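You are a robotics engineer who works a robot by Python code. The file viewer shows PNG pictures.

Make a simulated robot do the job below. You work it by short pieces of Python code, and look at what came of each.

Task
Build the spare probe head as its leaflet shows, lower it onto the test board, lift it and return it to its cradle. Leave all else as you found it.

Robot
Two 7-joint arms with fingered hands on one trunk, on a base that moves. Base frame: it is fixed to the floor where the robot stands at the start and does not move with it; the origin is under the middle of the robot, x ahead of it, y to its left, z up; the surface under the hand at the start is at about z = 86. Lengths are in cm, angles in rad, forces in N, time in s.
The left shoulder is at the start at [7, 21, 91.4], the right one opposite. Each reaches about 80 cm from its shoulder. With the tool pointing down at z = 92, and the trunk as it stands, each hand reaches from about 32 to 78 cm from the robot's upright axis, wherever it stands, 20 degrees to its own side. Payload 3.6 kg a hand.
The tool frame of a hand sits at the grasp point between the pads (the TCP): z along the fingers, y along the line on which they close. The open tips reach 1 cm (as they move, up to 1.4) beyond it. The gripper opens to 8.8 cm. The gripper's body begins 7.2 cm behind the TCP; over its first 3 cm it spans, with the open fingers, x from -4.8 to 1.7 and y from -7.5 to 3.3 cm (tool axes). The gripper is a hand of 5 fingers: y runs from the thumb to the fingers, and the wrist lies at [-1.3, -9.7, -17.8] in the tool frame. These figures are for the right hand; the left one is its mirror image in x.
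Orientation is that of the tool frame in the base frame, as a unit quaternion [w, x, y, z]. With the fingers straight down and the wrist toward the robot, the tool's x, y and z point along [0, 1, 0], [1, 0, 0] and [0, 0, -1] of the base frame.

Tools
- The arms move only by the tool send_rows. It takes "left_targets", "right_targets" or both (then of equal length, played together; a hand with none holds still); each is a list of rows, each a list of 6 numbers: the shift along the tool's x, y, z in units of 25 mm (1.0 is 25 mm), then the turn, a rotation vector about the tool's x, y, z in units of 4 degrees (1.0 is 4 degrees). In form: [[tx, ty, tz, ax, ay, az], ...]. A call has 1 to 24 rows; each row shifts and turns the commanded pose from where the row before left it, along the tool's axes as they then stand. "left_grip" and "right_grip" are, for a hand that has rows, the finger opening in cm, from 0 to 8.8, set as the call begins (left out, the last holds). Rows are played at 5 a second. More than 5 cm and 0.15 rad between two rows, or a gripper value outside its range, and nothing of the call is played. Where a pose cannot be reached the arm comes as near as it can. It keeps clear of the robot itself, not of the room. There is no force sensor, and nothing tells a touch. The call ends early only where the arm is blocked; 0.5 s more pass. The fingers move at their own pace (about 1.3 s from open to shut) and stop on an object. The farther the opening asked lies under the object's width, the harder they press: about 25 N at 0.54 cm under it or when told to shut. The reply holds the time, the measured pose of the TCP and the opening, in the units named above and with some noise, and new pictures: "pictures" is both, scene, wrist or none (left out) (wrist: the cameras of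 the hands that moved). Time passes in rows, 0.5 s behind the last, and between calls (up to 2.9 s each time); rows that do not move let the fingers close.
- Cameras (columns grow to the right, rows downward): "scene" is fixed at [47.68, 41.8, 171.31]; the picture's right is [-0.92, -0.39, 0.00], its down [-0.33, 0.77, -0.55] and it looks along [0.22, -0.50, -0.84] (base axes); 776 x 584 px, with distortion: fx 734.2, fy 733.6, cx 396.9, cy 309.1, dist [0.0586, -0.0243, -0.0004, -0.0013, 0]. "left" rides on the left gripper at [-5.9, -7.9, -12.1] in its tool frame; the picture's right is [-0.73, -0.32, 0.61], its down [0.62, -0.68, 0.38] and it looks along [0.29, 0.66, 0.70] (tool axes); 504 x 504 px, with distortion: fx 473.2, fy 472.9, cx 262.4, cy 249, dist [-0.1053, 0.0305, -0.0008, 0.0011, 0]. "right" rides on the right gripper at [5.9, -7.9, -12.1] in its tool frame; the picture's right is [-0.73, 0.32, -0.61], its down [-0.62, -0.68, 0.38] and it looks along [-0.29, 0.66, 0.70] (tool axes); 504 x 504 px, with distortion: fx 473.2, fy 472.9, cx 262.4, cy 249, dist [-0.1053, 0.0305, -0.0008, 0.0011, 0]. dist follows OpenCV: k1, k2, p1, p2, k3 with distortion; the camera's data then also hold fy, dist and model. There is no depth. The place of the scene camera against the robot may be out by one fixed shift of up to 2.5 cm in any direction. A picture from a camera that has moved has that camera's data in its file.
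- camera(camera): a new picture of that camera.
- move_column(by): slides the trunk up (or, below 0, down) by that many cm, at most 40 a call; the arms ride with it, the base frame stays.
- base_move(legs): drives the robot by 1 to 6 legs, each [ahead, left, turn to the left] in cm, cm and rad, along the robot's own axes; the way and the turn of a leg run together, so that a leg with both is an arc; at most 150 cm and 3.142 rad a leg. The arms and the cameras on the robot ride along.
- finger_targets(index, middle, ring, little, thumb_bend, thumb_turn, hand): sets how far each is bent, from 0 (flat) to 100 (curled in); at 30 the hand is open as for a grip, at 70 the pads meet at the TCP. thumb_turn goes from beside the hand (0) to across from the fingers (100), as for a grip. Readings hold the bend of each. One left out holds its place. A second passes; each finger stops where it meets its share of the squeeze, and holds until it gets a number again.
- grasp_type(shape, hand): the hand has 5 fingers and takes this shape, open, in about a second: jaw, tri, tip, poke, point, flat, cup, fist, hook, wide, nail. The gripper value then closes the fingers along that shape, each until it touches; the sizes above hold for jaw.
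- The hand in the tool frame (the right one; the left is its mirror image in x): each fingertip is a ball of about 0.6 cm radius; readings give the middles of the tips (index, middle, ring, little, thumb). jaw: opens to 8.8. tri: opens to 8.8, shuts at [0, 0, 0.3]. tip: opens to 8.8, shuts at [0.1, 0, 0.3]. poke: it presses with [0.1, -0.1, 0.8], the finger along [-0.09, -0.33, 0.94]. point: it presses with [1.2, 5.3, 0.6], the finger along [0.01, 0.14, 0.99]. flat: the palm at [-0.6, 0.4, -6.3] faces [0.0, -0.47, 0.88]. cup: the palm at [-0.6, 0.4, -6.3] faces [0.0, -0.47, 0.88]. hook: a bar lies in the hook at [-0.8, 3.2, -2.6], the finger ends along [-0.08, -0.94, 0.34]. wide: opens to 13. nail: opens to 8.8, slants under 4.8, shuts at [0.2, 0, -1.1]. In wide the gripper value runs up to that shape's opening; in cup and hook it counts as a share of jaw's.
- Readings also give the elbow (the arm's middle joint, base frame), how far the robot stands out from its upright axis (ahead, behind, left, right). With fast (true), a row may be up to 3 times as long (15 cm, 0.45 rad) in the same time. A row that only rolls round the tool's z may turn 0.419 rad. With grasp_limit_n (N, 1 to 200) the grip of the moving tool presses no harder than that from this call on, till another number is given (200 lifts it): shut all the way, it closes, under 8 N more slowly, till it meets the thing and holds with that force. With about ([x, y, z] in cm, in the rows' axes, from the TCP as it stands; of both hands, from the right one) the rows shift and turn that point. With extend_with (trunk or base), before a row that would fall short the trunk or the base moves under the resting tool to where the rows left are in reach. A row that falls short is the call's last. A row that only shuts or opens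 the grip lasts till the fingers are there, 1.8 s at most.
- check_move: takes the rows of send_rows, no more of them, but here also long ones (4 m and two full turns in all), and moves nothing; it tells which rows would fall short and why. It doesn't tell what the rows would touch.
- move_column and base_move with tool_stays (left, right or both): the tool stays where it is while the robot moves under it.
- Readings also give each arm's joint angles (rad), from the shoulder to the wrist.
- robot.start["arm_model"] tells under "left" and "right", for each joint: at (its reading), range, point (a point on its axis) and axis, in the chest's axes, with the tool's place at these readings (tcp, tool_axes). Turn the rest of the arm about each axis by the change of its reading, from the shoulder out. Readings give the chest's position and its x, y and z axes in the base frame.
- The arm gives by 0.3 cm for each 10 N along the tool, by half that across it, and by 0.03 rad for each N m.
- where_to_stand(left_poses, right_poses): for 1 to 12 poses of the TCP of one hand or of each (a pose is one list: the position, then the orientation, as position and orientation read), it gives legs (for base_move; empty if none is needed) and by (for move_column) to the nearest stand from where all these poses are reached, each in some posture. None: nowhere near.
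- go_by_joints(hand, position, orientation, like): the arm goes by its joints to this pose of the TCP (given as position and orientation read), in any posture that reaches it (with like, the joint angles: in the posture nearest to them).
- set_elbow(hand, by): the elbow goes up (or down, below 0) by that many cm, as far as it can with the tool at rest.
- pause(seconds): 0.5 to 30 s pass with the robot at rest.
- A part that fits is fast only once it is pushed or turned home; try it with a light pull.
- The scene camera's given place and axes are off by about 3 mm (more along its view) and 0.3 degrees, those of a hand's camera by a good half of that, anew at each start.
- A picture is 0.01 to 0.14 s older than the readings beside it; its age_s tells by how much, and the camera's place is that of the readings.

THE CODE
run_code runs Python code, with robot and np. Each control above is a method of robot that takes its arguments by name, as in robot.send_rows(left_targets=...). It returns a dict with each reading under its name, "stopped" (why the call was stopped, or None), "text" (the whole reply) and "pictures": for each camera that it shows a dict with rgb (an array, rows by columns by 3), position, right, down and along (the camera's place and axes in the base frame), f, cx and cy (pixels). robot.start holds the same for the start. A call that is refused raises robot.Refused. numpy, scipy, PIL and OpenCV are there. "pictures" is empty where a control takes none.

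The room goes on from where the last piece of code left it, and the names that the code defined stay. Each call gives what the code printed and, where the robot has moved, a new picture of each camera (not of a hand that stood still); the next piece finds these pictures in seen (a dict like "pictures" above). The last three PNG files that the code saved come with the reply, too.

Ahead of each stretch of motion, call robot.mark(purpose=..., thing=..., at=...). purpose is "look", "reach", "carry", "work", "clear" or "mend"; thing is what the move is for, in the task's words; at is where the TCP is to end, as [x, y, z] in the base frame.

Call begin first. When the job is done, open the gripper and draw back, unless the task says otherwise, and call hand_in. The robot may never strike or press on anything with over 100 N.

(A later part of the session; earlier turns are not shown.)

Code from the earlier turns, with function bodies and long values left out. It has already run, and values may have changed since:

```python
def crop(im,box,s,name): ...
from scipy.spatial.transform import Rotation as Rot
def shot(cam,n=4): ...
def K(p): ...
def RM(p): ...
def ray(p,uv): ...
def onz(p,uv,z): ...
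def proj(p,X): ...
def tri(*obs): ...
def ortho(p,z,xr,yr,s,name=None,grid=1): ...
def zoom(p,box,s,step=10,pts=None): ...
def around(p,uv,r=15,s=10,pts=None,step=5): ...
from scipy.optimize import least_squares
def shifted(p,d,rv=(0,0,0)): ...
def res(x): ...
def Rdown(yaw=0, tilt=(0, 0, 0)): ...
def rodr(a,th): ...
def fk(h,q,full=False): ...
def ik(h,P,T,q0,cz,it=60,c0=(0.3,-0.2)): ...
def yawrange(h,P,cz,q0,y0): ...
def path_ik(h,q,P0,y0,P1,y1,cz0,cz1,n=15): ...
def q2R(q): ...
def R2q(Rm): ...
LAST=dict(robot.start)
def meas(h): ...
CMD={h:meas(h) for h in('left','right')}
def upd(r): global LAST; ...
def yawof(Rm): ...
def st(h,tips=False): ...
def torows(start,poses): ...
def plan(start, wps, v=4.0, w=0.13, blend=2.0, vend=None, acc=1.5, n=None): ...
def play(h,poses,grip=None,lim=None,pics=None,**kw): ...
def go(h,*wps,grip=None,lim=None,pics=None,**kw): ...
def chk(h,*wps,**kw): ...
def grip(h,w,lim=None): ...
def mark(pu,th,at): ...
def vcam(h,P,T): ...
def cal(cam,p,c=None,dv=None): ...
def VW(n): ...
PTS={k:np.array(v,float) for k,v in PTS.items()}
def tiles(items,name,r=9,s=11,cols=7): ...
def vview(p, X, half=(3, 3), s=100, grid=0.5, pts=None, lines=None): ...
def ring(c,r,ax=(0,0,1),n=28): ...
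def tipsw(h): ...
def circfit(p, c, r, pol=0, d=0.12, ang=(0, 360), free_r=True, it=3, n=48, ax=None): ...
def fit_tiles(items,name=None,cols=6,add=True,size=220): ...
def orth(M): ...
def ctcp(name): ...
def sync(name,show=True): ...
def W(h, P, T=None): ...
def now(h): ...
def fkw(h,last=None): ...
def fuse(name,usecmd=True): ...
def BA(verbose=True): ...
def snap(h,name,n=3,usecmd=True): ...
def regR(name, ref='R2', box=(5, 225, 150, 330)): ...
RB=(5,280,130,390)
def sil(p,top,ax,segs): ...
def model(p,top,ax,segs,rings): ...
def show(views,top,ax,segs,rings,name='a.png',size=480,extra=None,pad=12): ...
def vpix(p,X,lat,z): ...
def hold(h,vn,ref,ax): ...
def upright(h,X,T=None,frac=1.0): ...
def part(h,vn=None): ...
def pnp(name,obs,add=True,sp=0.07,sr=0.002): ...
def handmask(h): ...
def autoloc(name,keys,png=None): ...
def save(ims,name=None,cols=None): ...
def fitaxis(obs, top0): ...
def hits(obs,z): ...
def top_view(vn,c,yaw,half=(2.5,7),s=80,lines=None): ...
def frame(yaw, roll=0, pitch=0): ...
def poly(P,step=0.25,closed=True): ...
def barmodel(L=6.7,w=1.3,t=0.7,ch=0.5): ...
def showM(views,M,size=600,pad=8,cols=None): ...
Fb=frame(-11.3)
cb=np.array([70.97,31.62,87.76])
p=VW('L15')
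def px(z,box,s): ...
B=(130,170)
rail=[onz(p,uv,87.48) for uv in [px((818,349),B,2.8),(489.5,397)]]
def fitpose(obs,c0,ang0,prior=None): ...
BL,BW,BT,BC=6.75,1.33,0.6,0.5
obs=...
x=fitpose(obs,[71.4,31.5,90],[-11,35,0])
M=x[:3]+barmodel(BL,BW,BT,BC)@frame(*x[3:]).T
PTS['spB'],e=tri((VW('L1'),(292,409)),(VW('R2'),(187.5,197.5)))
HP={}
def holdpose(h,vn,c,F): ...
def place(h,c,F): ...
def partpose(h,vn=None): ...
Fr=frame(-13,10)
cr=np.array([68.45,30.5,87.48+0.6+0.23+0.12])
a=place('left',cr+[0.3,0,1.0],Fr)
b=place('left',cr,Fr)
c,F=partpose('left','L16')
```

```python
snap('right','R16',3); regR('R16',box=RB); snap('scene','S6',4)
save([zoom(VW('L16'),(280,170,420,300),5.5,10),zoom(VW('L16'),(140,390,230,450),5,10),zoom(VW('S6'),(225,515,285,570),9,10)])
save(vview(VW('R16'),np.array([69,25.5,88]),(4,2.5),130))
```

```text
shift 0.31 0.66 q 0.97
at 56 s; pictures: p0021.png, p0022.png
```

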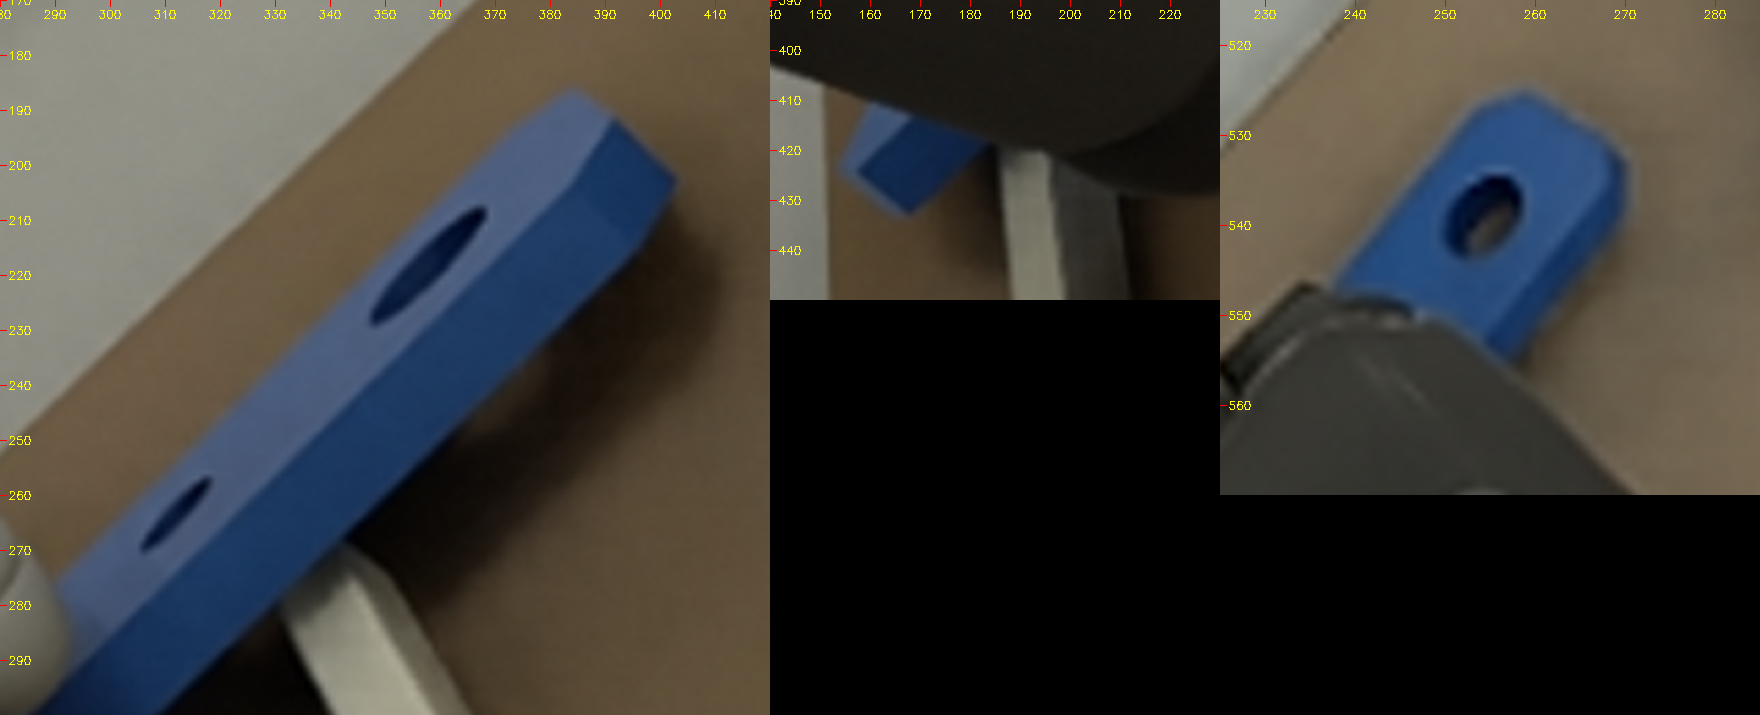

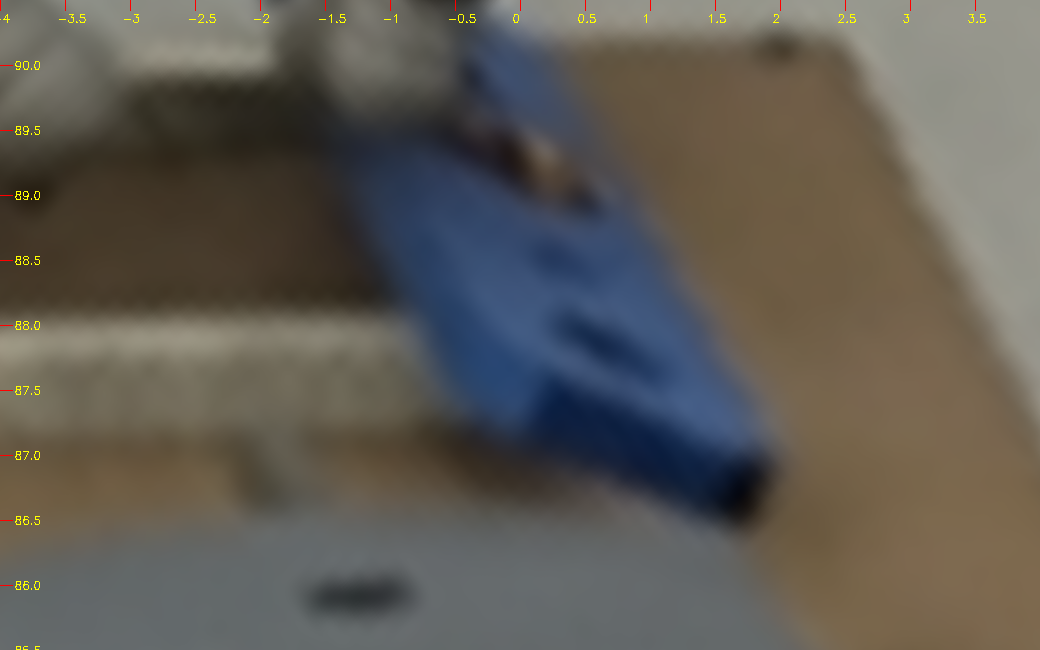

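```python
obs=[('L16',(-2.8,0,0),(312,263.3)),('L16',(-5.2,0,0),(358,218)),('L16',(-BL,-BW+BC,0),(391.3,191.3)),('L16',(-BL+BC,-BW,0),(383.6,204)),('L16',(-BL,-BW+BC,-BT),(403,202.5)),('L16',(-BL+BC,-BW,-BT),(396,215.3)),('L16',(-BL,BW-BC,0),(384.5,186)),
('L16',(BL-BC,-BW,0),(157.5,424.4)),('L16',(BL-BC,-BW,-BT),(167,433.5)),('S6',(-5.2,0,0),(254.3,539))]
x=fitpose(obs,[70.3,30,87.8],[-15,25,0]); xb=x.copy()
F=frame(*x[3:]); print('far bottom',x[:3]+F@[0,BW,-BT],'near top',x[:3]+F@[0,-BW,0],'near bottom',x[:3]+F@[0,-BW,-BT])
p=VW('L16'); print('rail near ends',onz(p,(377.5,346),87.48),onz(p,(202,481),87.48))
PTS['cB2']=onz(p,(247.7,455),88.61); print(PTS['cB2'],PTS['cB'])
PTS['spA'],e=tri((VW('L1'),(338.5,378)),(VW('R2'),(180.3,203.5)),(p,(389,482))); print(PTS['spA'],e)
print(tipsw('left'))
```

```text
pose [ 70.8   30.76  87.67 -11.97  26.32   0.09] res [ 0.4 -0.3 -0.6  0.5  0.3 -0.2 -0.1 -0.6  0.5  0.4 -0.2  0.1 -0.4 -0.  -0.7 -0.1  0.8  0.  -0.   1.9]
far bottom [71.703 30.566 86.547] near top [69.63  31.004 88.264] near bottom [69.37  31.06  87.726]
rail near ends [65.339 28.727 87.48 ] [67.59  36.559 87.48 ]
[65.553 33.713 88.61 ] [65.676 33.576 88.615]
[60.807 30.271 89.994] [array([-0.3,  0.6]), array([-0.3, -0.1]), array([-0.1, -4.7])]
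[[69.313 29.381 89.063]
 [69.336 30.78  88.831]
 [70.403 31.848 89.549]
 [70.564 33.141 90.79 ]
 [66.652 30.732 88.675]]
at 56 s; pictures: none, as the robot has not moved
```

```python
Fb=frame(-13); E=np.array([69.52,30.95,88.38])+0.2*Fb[:,0]; Td=Rdown(-13)
TIP=np.array([0.2,1.4,0.32])
G=E+0.1*Fb[:,1]+[0,0,0.6+0.35]-Td@TIP
mark('mend','blue bar',G)
c=CMD['left'][0]
go('left',c+[0,0,0.9],W('left',G,Td),grip=1.6,v=0.6,w=0.06,acc=0.5,blend=0.5); st('left',1)
snap('left','L17',2); sync('L17'); snap('right','R17',2); regR('R17',box=RB)
P,T=ctcp('L17'); tw=P+np.array(LAST['left_fingertips'])@T.T; print(tw, (tw-E)@Fb)
M=xb[:3]+[-0.11,-0.05,0.12]+barmodel(BL,BW,BT,BC)@frame(*xb[3:]).T
save([zoom(VW('L17'),(130,170,490,470),2.6,20,pts=proj(VW('L17'),np.r_[M,tw])),vview(VW('R17'),E,(3.5,2.5),130,lines=[tw])])
```

```text
left t 57.4 p [68.08 31.36 89.61] yaw -13.4 err [-0.24   0.098  0.007] rot [-0.1  -0.16 -0.36] w 1.51 q [1.827, 0.77, -2.054, 1.14, 1.812, -0.733, 0.093] cz 107.54
  tips [[-0.51, 1.38, 0.2], [0.88, 1.39, 0.45], [2.27, 1.42, -0.05], [3.52, 1.66, -1.13], [0.02, -1.5, 0.3]] bend [63.0, 63.0, 63.0, 63.0, 63.0, 100.0]
L17 tcp [68.177 31.317 89.631] yaw -13.2 off [-0.143  0.055  0.028] [-0.02 -0.06 -0.19] reading-cam [-0.097  0.043 -0.021]
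shift 0.07 0.43 q 0.96
[[69.404 30.505 89.431]
 [69.731 31.856 89.18 ]
 [70.079 33.202 89.68 ]
 [70.599 34.364 90.759]
 [66.721 31.68  89.332]] [[-0.66  -0.013  1.051]
 [ 0.73   0.002  0.8  ]
 [ 2.12   0.038  1.3  ]
 [ 3.37   0.283  2.379]
 [-0.118 -2.891  0.952]]
at 57 s; pictures: scene, left, p0023.png
```

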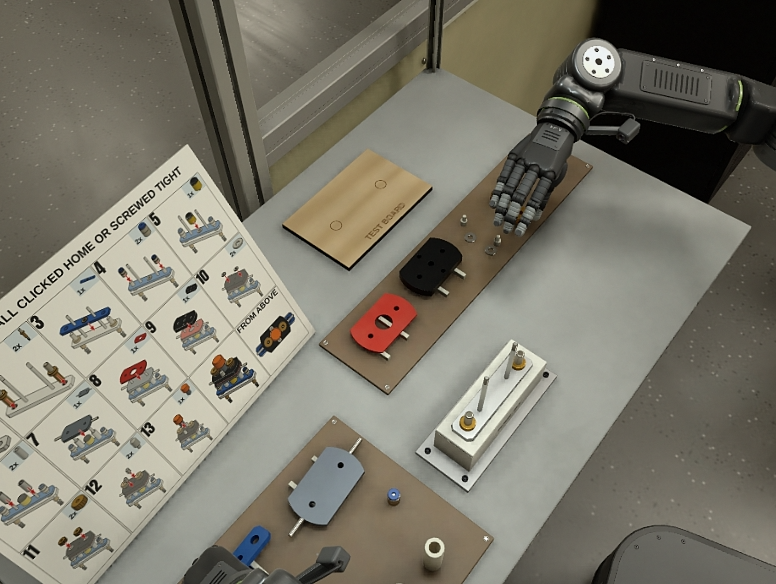

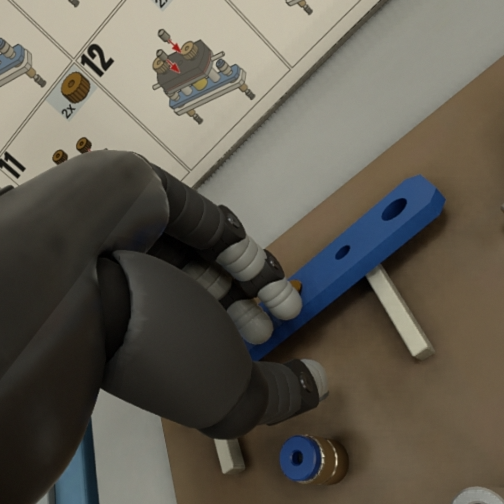

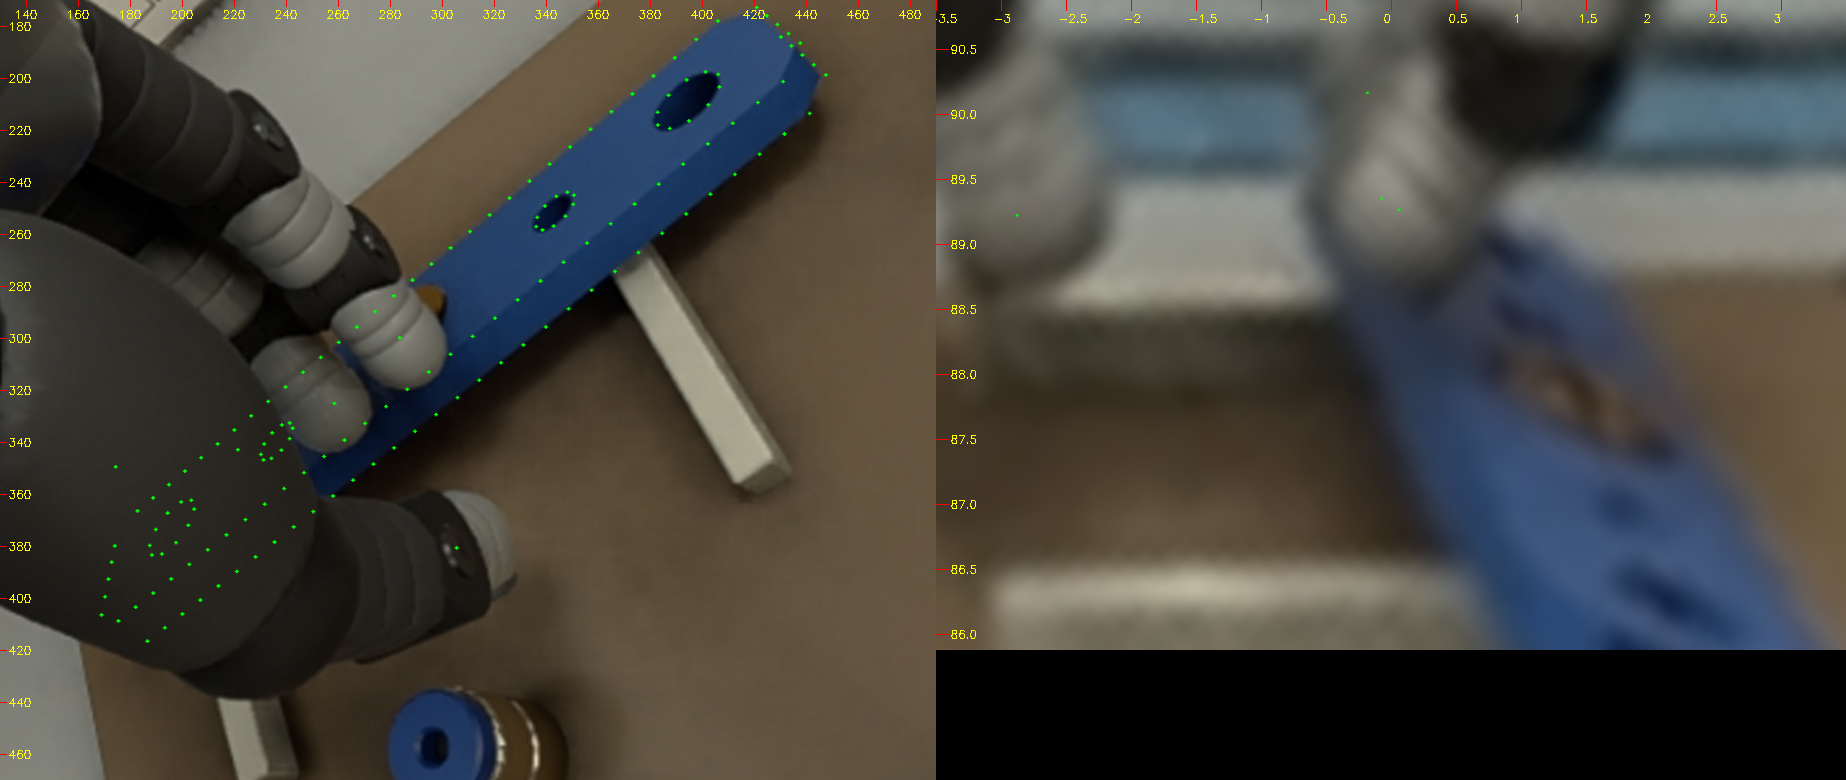

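```python
c,Rc=CMD['left']; a=Fb[:,0]; s_=Fb[:,1]; z=np.array([0,0,1.]); c=c-0.25*a
go('left',c+0.12*s_-0.3*z,c-0.08*s_-0.68*z,c-0.25*s_-0.82*z,c-1.65*s_-0.82*z,v=0.25,acc=0.3,blend=0.1); st('left',1)
snap('left','L18',2); sync('L18'); snap('right','R18',2); regR('R18',box=RB)
save([zoom(VW('L18'),(130,150,490,470),2.6,20),vview(VW('R18'),E-4*a,(3.5,2.5),130)])
```

```text
left t 60.0 p [66.49 31.43 88.94] yaw -13.3 err [-0.166  0.04   0.157] rot [ 0.06 -0.18 -0.29] w 1.54 q [1.868, 0.824, -2.114, 1.257, 1.761, -0.689, 0.169] cz 107.71
  tips [[-0.51, 1.38, 0.2], [0.85, 1.33, 0.29], [2.27, 1.42, -0.05], [3.52, 1.66, -1.13], [0.02, -1.5, 0.3]] bend [63.0, 62.0, 63.0, 63.0, 63.0, 100.0]
L18 tcp [66.515 31.405 88.865] yaw -13.2 off [-0.141  0.015  0.082] [ 0.03 -0.09 -0.18] reading-cam [-0.025  0.025  0.075]
shift 0.47 0.82 q 0.97
at 60 s; pictures: scene, left, p0024.png
```

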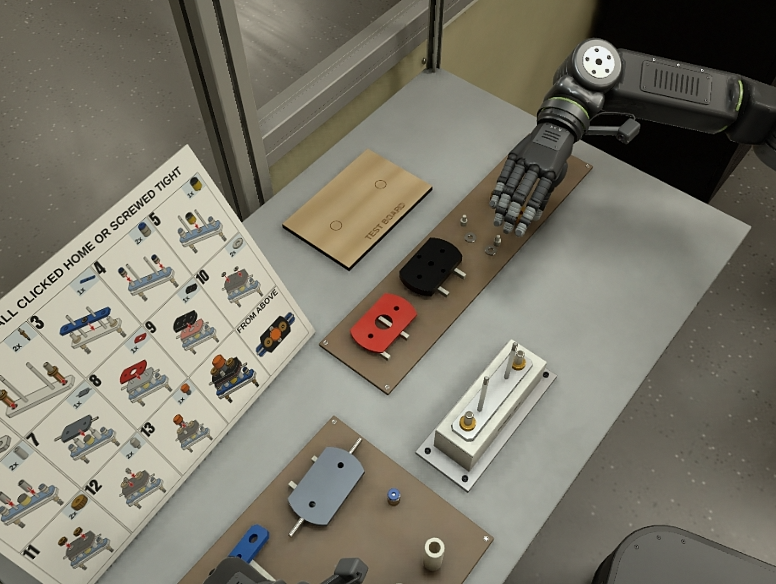

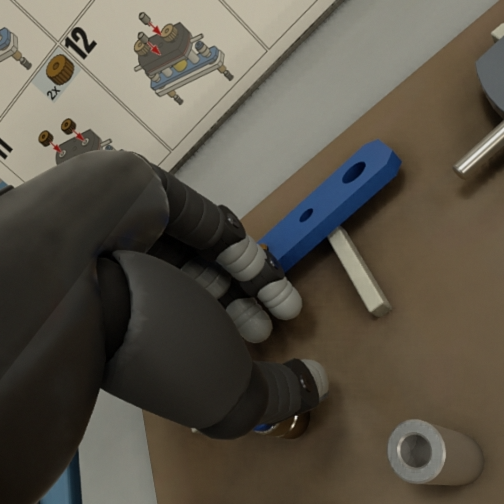

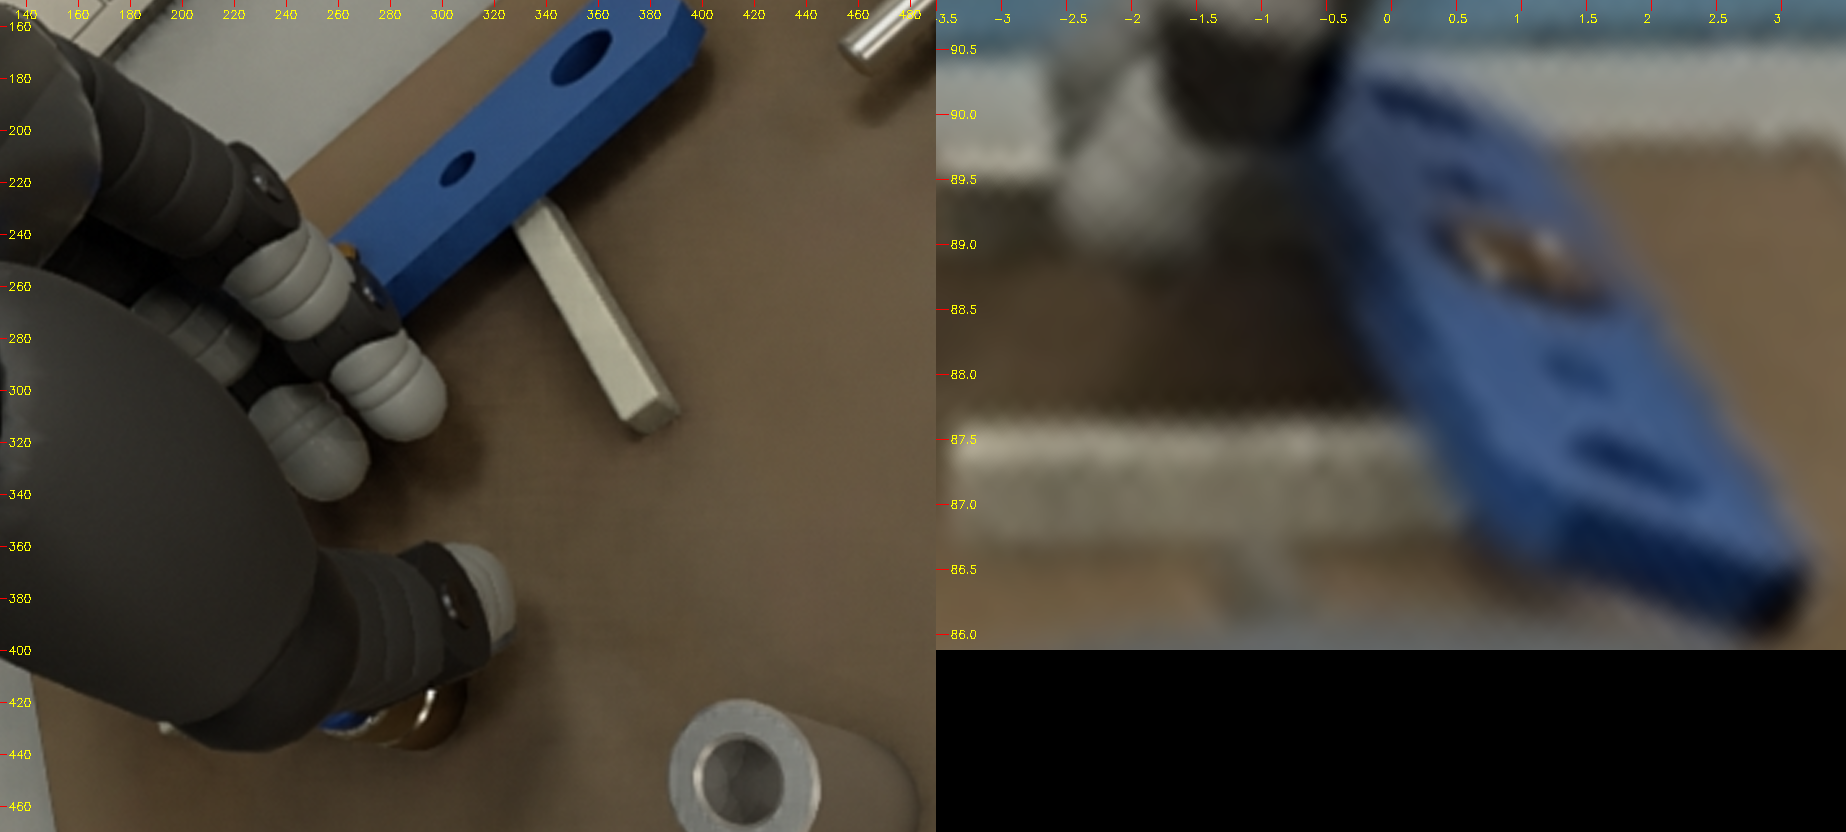

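```python
def loc(vn,obs): pnp(vn,obs); sync(vn)
p=VW('L18')
c_,r_=circfit(p,PTS['spA'],0.7,d=0.25); print('spacer',c_,r_,proj(p,c_))
c7,r7=circfit(VW('L16'),PTS['spA'],0.42,d=0.3); print(c7,r7)
obs=[('L18',(-2.8,0,0),(306,214.7)),('L18',(-5.2,0,0),(353.7,172)),('L18',(-BL+BC,-BW,0),(387.3,162)),('L18',(-BL+BC,-BW,-BT),(397,174.5)),('L18',(-BL,-BW+BC,-BT),(401.5,162))]
def ground(x): return np.array([((x[:3]+frame(*x[3:])@[0,BW,-BT])[2]-86.68)*50,x[5]*2,(x[4]-26)*0.2])
x=fitpose(obs,xb[:3],xb[3:],ground); xb=x.copy(); F=frame(*x[3:]); Fb=frame(x[3])
piv=onz(p,(335.5,229.5),87.48); print('rail end',piv,onz(p,(377,305),87.48))
pv=np.array([69.28,27.78,87.48]); print('near top',(x[:3]+F@[0,-BW,0]-pv)@frame(-14.5),'far top',(x[:3]+F@[0,BW,0]-pv)@frame(-14.5))
M=x[:3]+barmodel(BL,BW,BT,BC)@F.T; showM(['L18','R18'],M,size=600)
```

```text
spacer [60.875 30.267 89.994] 0.6783533663777664 [415.269 450.4  ]
[60.731 30.368 89.994] 0.36658443520221606
pose [ 70.91  30.66  87.76 -10.88  23.38   0.14] res [ 0.6 -0.  -0.   0.1 -0.9  0.8 -0.5  0.1  1.1 -1.2  0.   0.3 -0.5]
rail end [69.013 27.636 87.48 ] [65.603 28.646 87.48 ]
near top [ 3.117 -0.358  0.807] far top [ 3.271  2.079 -0.248]
at 60 s; pictures: p0025.png
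```

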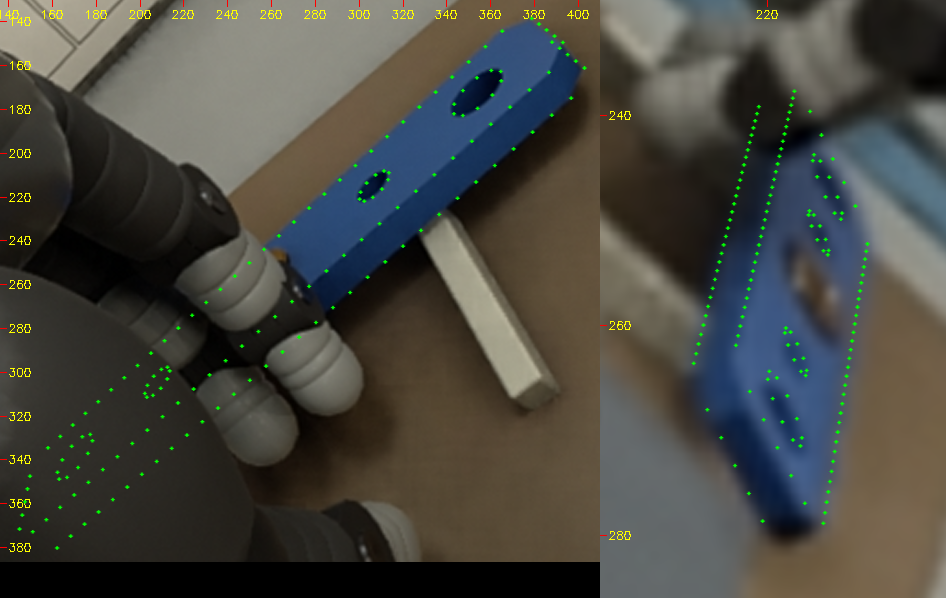

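```python
a=Fb[:,0]; s_=Fb[:,1]
PV=xb[:3]+frame(*xb[3:])@[0,-BW+0.65,-BT]; print(PV); PV[2]=87.48
Th=Rdown(xb[3],(11.5,0,0)); TH=np.array([0,-1.66,0.25])
def thumb(s,zz,al=0.3): return W('left',PV+al*a+s*s_+[0,0,zz-87.48]-Th@TH,Th)
c=CMD['left'][0]
go('left',c+[0,0,1.3],thumb(-0.35,90.1),thumb(-0.35,89.1),grip=2.0,v=1.2,w=0.08,acc=0.8,blend=0.8); st('left',1)
snap('left','L19',2); snap('right','R19',2); regR('R19',box=RB)
p=VW('L19'); PTS['tmp1']=xb[:3]+frame(*xb[3:])@[-2.8,0,0]; PTS['tmp2']=xb[:3]+frame(*xb[3:])@[-5.2,0,0]; sync('L19')
P,T=ctcp('L19'); tw=P+np.array(LAST['left_fingertips'])@T.T; print((tw-PV)@Fb)
save([zoom(VW('L19'),(130,170,490,470),2.6,20,pts=proj(VW('L19'),np.r_[M,tw])),vview(VW('R19'),PV+[0,0,1],(3.5,2.5),130,lines=[tw])])
```

```text
[70.066 30.821 87.478]
left t 62.1 p [71.63 30.7  89.05] yaw -10.8 err [ 0.064 -0.15   0.118] rot [-0.   -0.09 -0.15] w 1.88 q [1.655, 0.38, -1.934, 0.38, 2.012, -1.084, -0.239] cz 107.7
  tips [[-0.46, 1.61, 0.29], [0.92, 1.56, 0.27], [2.25, 1.54, 0.01], [3.59, 1.82, -1.01], [-0.06, -1.69, 0.37]] bend [61.0, 61.0, 61.0, 61.0, 62.0, 100.0]
shift 0.32 0.3 q 0.96
L19 tcp [71.595 30.828 89.03 ] yaw -10.8 off [ 0.029 -0.022  0.098] [ 0.02 -0.06 -0.11] reading-cam [ 0.035 -0.128  0.02 ]
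[[-0.163  3.02   0.944]
 [ 1.217  2.974  0.973]
 [ 2.547  3.004  1.232]
 [ 3.888  3.481  2.175]
 [ 0.233 -0.23   1.525]]
at 62 s; pictures: scene, left, p0026.png
```

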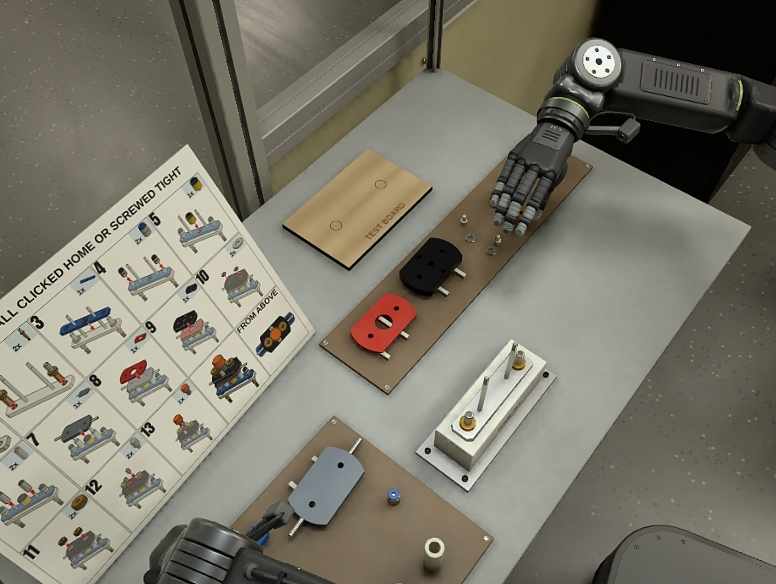

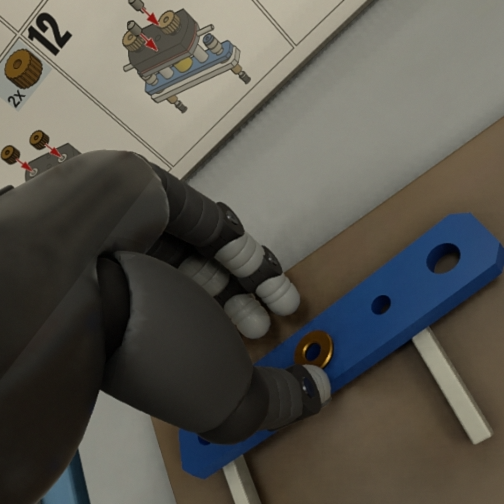

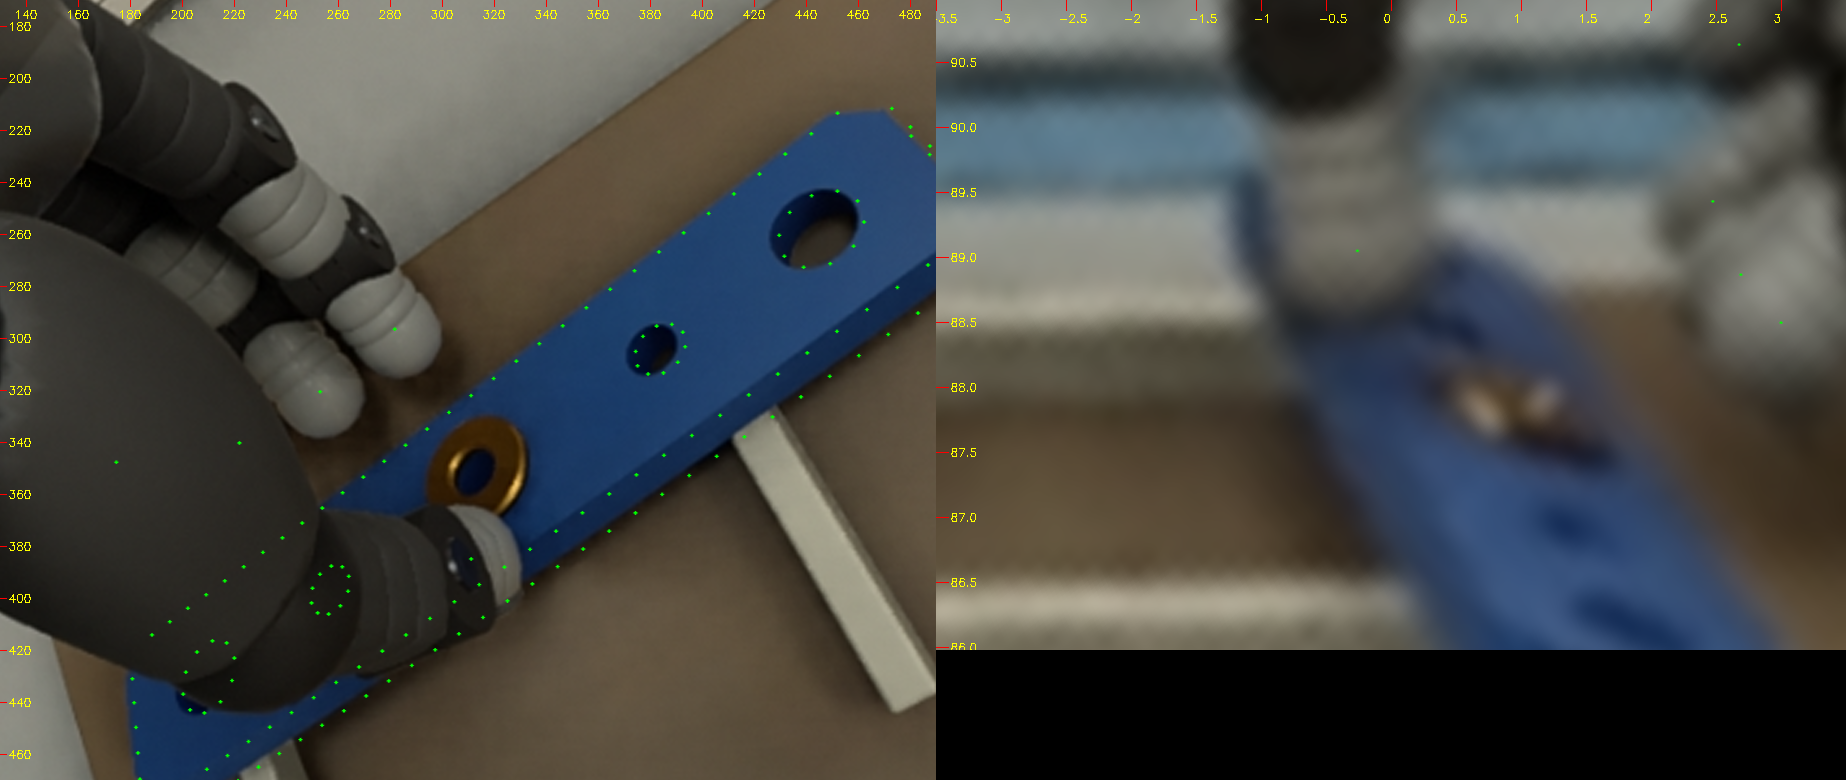

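```python
c,Rc=CMD['left']
go('left',c-0.08*s_-0.3*z,c-0.25*s_-0.62*z,v=0.25,acc=0.3,blend=0.1); st('left',1)
snap('left','L20',2); snap('right','R20',2); regR('R20',box=RB)
save([zoom(VW('L20'),(130,170,490,470),2.2,20),vview(VW('R20'),PV+[0,0,0.5]-5*a,(3.5,2.5),110)])
```

```text
left t 64.0 p [71.22 30.92 88.41] yaw -10.9 err [-0.101  0.023  0.098] rot [-0.02 -0.24 -0.24] w 2.22 q [1.663, 0.431, -1.946, 0.487, 1.99, -1.049, -0.188] cz 107.7
  tips [[-0.46, 1.61, 0.29], [0.92, 1.56, 0.27], [2.25, 1.4, 0.12], [3.55, 1.58, -1.11], [0.02, -1.53, 0.19]] bend [62.0, 61.0, 63.0, 63.0, 59.0, 100.0]
shift 0.7 0.71 q 0.96
at 64 s; pictures: scene, left, p0027.png
```

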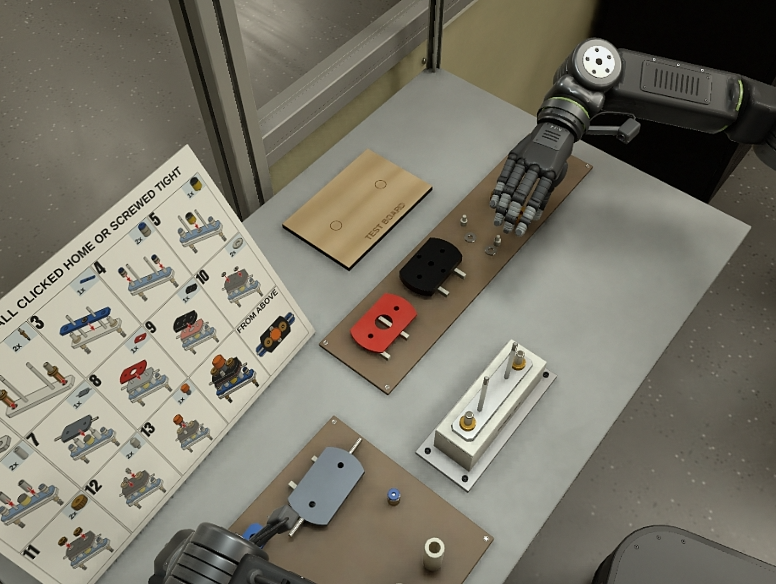

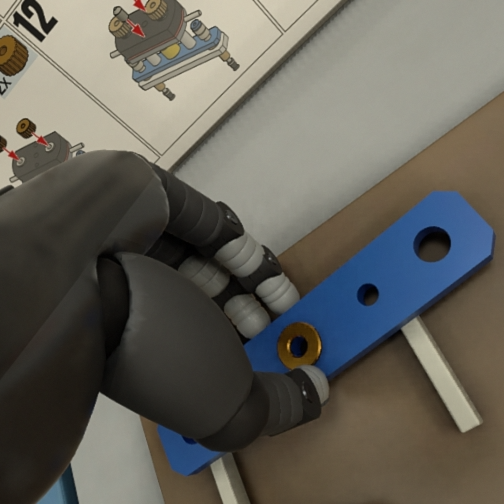

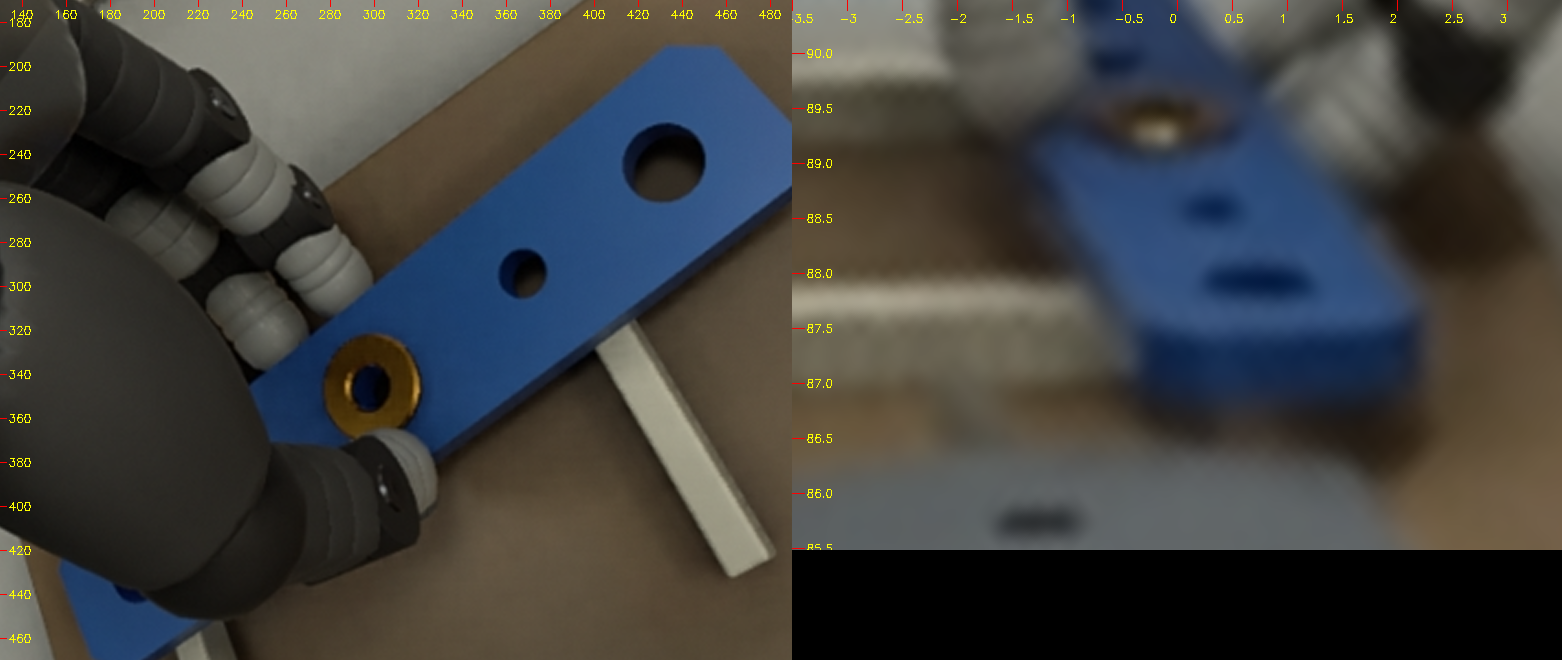

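```python
c,Rc=CMD['left']
go('left',c-1.95*s_+0.03*z,v=0.35,acc=0.3); st('left',1)
snap('left','L21',2); sync('L21')
save(zoom(VW('L21'),(130,170,504,504),2.4,20))
```

```text
left t 66.0 p [69.17 31.43 88.33] yaw -10.9 err [-0.236  0.165 -0.012] rot [-0.02 -0.24 -0.24] w 1.91 q [1.73, 0.571, -1.986, 0.771, 1.922, -0.993, -0.047] cz 107.7
  tips [[-0.51, 1.52, 0.3], [0.97, 1.53, 0.31], [2.3, 1.35, -0.04], [3.67, 1.1, -1.12], [0.02, -1.53, 0.19]] bend [62.0, 62.0, 64.0, 67.0, 61.0, 100.0]
L21 tcp [69.171 31.369 88.38 ] yaw -10.8 off [-0.235  0.104  0.038] [ 0.01 -0.06 -0.12] reading-cam [-0.001  0.061 -0.05 ]
at 66 s; pictures: scene, left, p0028.png
```

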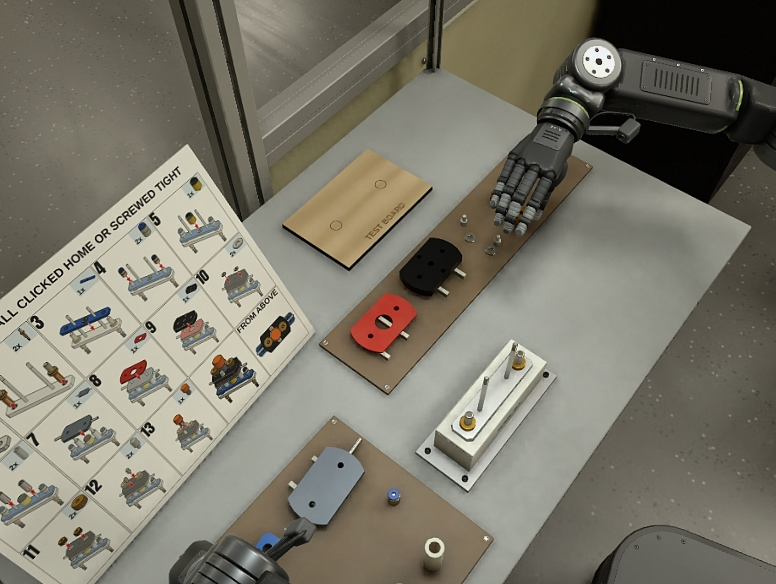

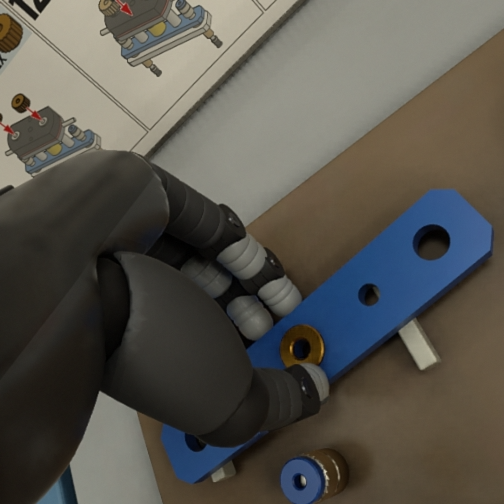

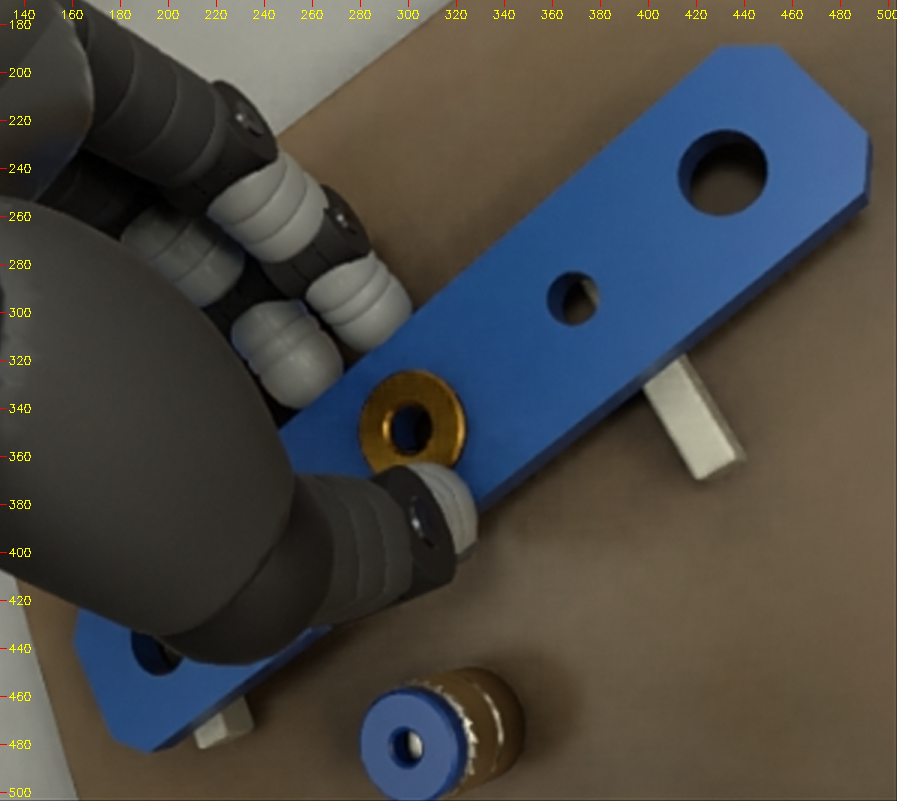

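```python
B=(130,170)
obs=[('L21',(-2.8,0,0),px((573,298),B,2.4)),('L21',(-5.2,0,0),px((723,172),B,2.4)),('L21',(0,0,0.18),px((411,427),B,2.4)),('L21',(-BL+BC,BW,0),px((722,45),B,2.4)),('L21',(-BL,BW-BC,0),px((778,45),B,2.4)),('L21',(-BL,-BW+BC,0),px((867,133),B,2.4)),('L21',(-BL+BC,-BW,0),px((864,192),B,2.4)),('L21',(BL,-BW+BC,0),px((112,741),B,2.4)),('L21',(BL,BW-BC,0),px((73,641),B,2.4))]
x=fitpose(obs,[68.8,31,88.08],[-11,0,0],lambda x:np.array([x[4],x[5],(x[2]-88.08)*8])); xb=x.copy()
Tg=Rdown(x[3]); G=x[:3]+[0,0,-0.3+0.2]-0.1*frame(x[3])[:,0]
mark('reach','blue bar',G)
c,Rc=CMD['left']
ps=plan(CMD['left'],[(c+[0.05,0,0.5],Rc),W('left',G+[0,0,0.9],Tg),W('left',G,Tg)],v=0.5,w=0.06,acc=0.5,blend=0.3); print(len(ps))
play('left',ps,grip=3.7); st('left',1)
snap('left','L22',2); snap('right','R22',2); regR('R22',box=RB); sync('L22')
P,T=ctcp('L22'); tw=P+np.array(LAST['left_fingertips'])@T.T; print((tw-x[:3])@frame(x[3]))
M=x[:3]+barmodel(BL,BW,BT,BC)@frame(x[3]).T
save([zoom(VW('L22'),(130,170,490,470),2.4,20,pts=proj(VW('L22'),np.r_[M,tw])),vview(VW('R22'),x[:3],(3.5,2.5),130,lines=[tw])])
```

```text
pose [68.61 31.19 87.97 -8.02  0.79  0.21] res [ 0.9 -0.7 -0.3  0.2 -0.6  0.  -1.2  0.1 -0.8 -0.6  1.2  0.6  0.7  0.2  0.3 -0.1 -0.2  0.1  0.8  0.2 -0.8]
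8
left t 68.7 p [68.69 30.95 87.92] yaw -8.2 err [-0.142 -0.036  0.084] rot [ 0.17 -0.07 -0.29] w 3.65 q [1.841, 0.731, -2.142, 1.143, 1.759, -0.679, 0.262] cz 107.33
  tips [[-0.44, 2.38, 0.31], [0.91, 2.37, 0.32], [2.26, 2.49, 0.01], [3.6, 2.63, -0.99], [0.01, -2.42, 0.2]] bend [54.0, 53.0, 53.0, 53.0, 54.0, 100.0]
shift 0.42 0.6 q 0.96
L22 tcp [68.719 30.99  87.915] yaw -8.0 off [-0.112  0.004  0.079] [ 0.08 -0.03 -0.1 ] reading-cam [-0.029 -0.04   0.005]
[[-0.62   2.515 -0.371]
 [ 0.73   2.504 -0.379]
 [ 2.08   2.624 -0.068]
 [ 3.419  2.764  0.934]
 [-0.173 -2.285 -0.257]]
at 69 s; pictures: scene, left, p0029.png
```

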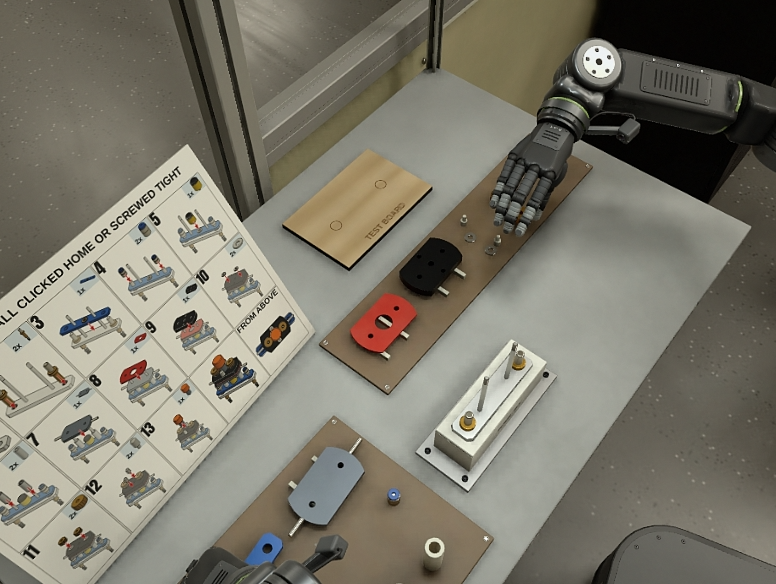

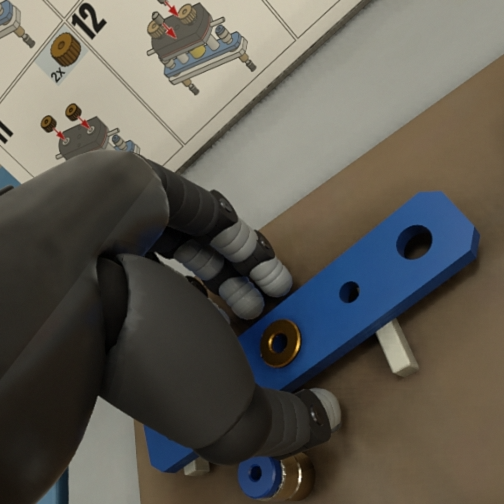

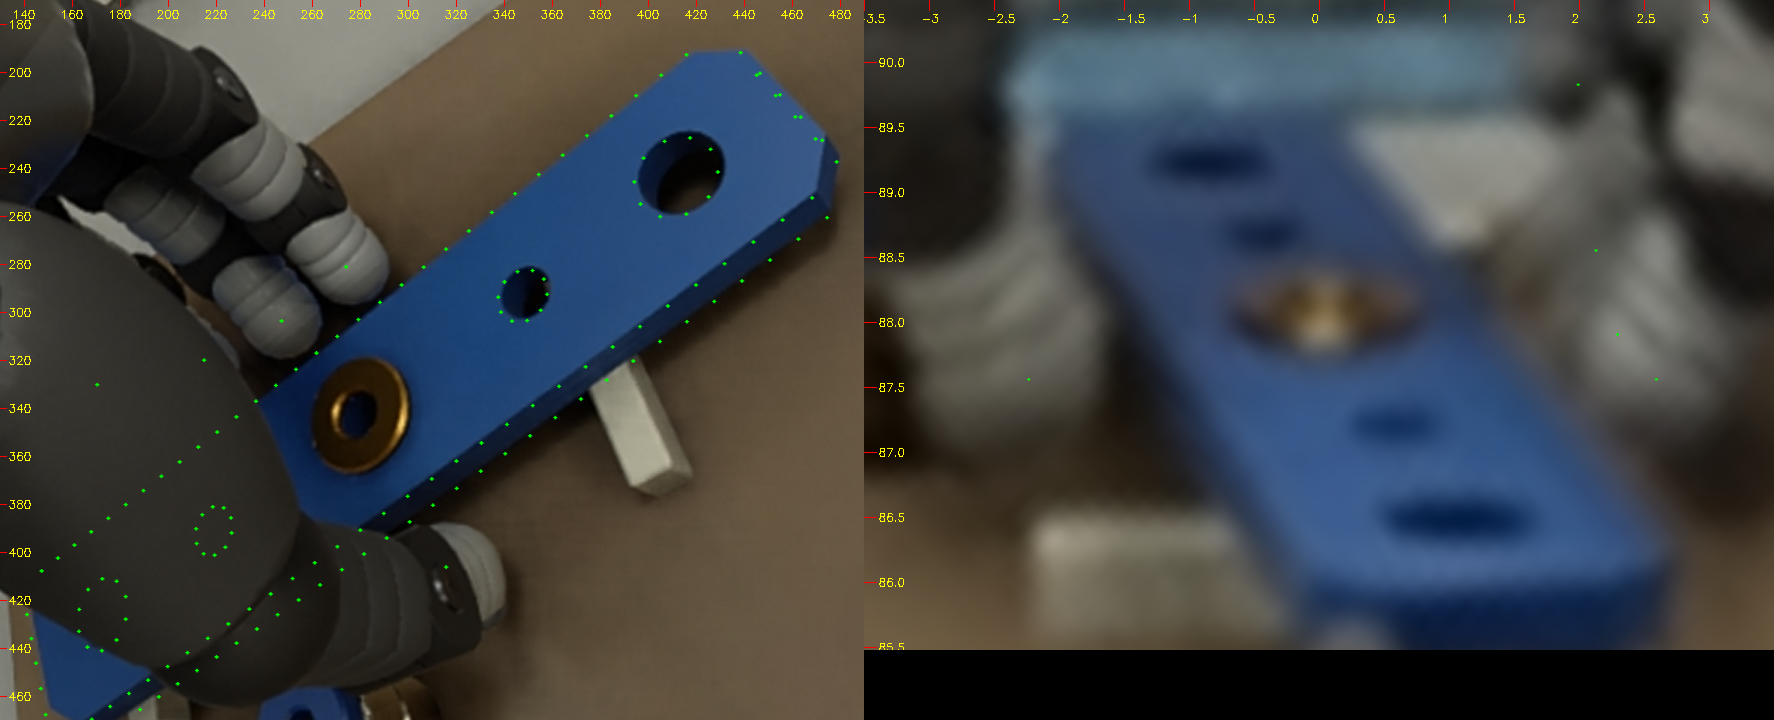

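```python
grip('left',2.25,lim=10); st('left',1)
mark('carry','blue bar',[50.9,-0.1,94.2])
c,Rc=CMD['left']
go('left',c+[0,0,1.2],v=0.6,acc=0.4); st('left',1)
snap('left','L23',2); snap('right','R23',2); regR('R23',box=RB); sync('L23')
save([zoom(VW('L23'),(130,170,504,490),2.4,20),vview(VW('R23'),x[:3]+[0,0,1]-2*a,(3.5,2.5),130)])
```

```text
left t 70.3 p [68.69 30.94 87.89] yaw -8.2 err [-0.142 -0.046  0.054] rot [ 0.17 -0.07 -0.29] w 2.31 q [1.841, 0.731, -2.142, 1.145, 1.759, -0.679, 0.262] cz 107.33
  tips [[-0.47, 1.75, 0.25], [0.89, 1.62, 0.35], [2.29, 1.5, 0.08], [3.59, 1.37, -1.01], [-0.13, -1.8, 0.13]] bend [60.0, 61.0, 62.0, 65.0, 59.0, 100.0]
left t 71.7 p [68.63 31.   89.07] yaw -8.2 err [-0.202  0.014  0.034] rot [ 0.17 -0.07 -0.29] w 1.9 q [1.859, 0.735, -2.131, 1.148, 1.761, -0.702, 0.258] cz 107.33
  tips [[-0.51, 1.75, 0.37], [0.9, 1.6, 0.33], [2.29, 1.5, 0.08], [3.58, 1.21, -0.91], [-0.03, -2.04, 0.3]] bend [60.0, 61.0, 62.0, 66.0, 60.0, 100.0]
shift 0.38 0.73 q 0.97
L23 tcp [68.681 31.047 89.071] yaw -8.0 off [-0.151  0.061  0.034] [ 0.11 -0.02 -0.12] reading-cam [-0.051 -0.047 -0.001]
at 72 s; pictures: scene, left, p0030.png
```

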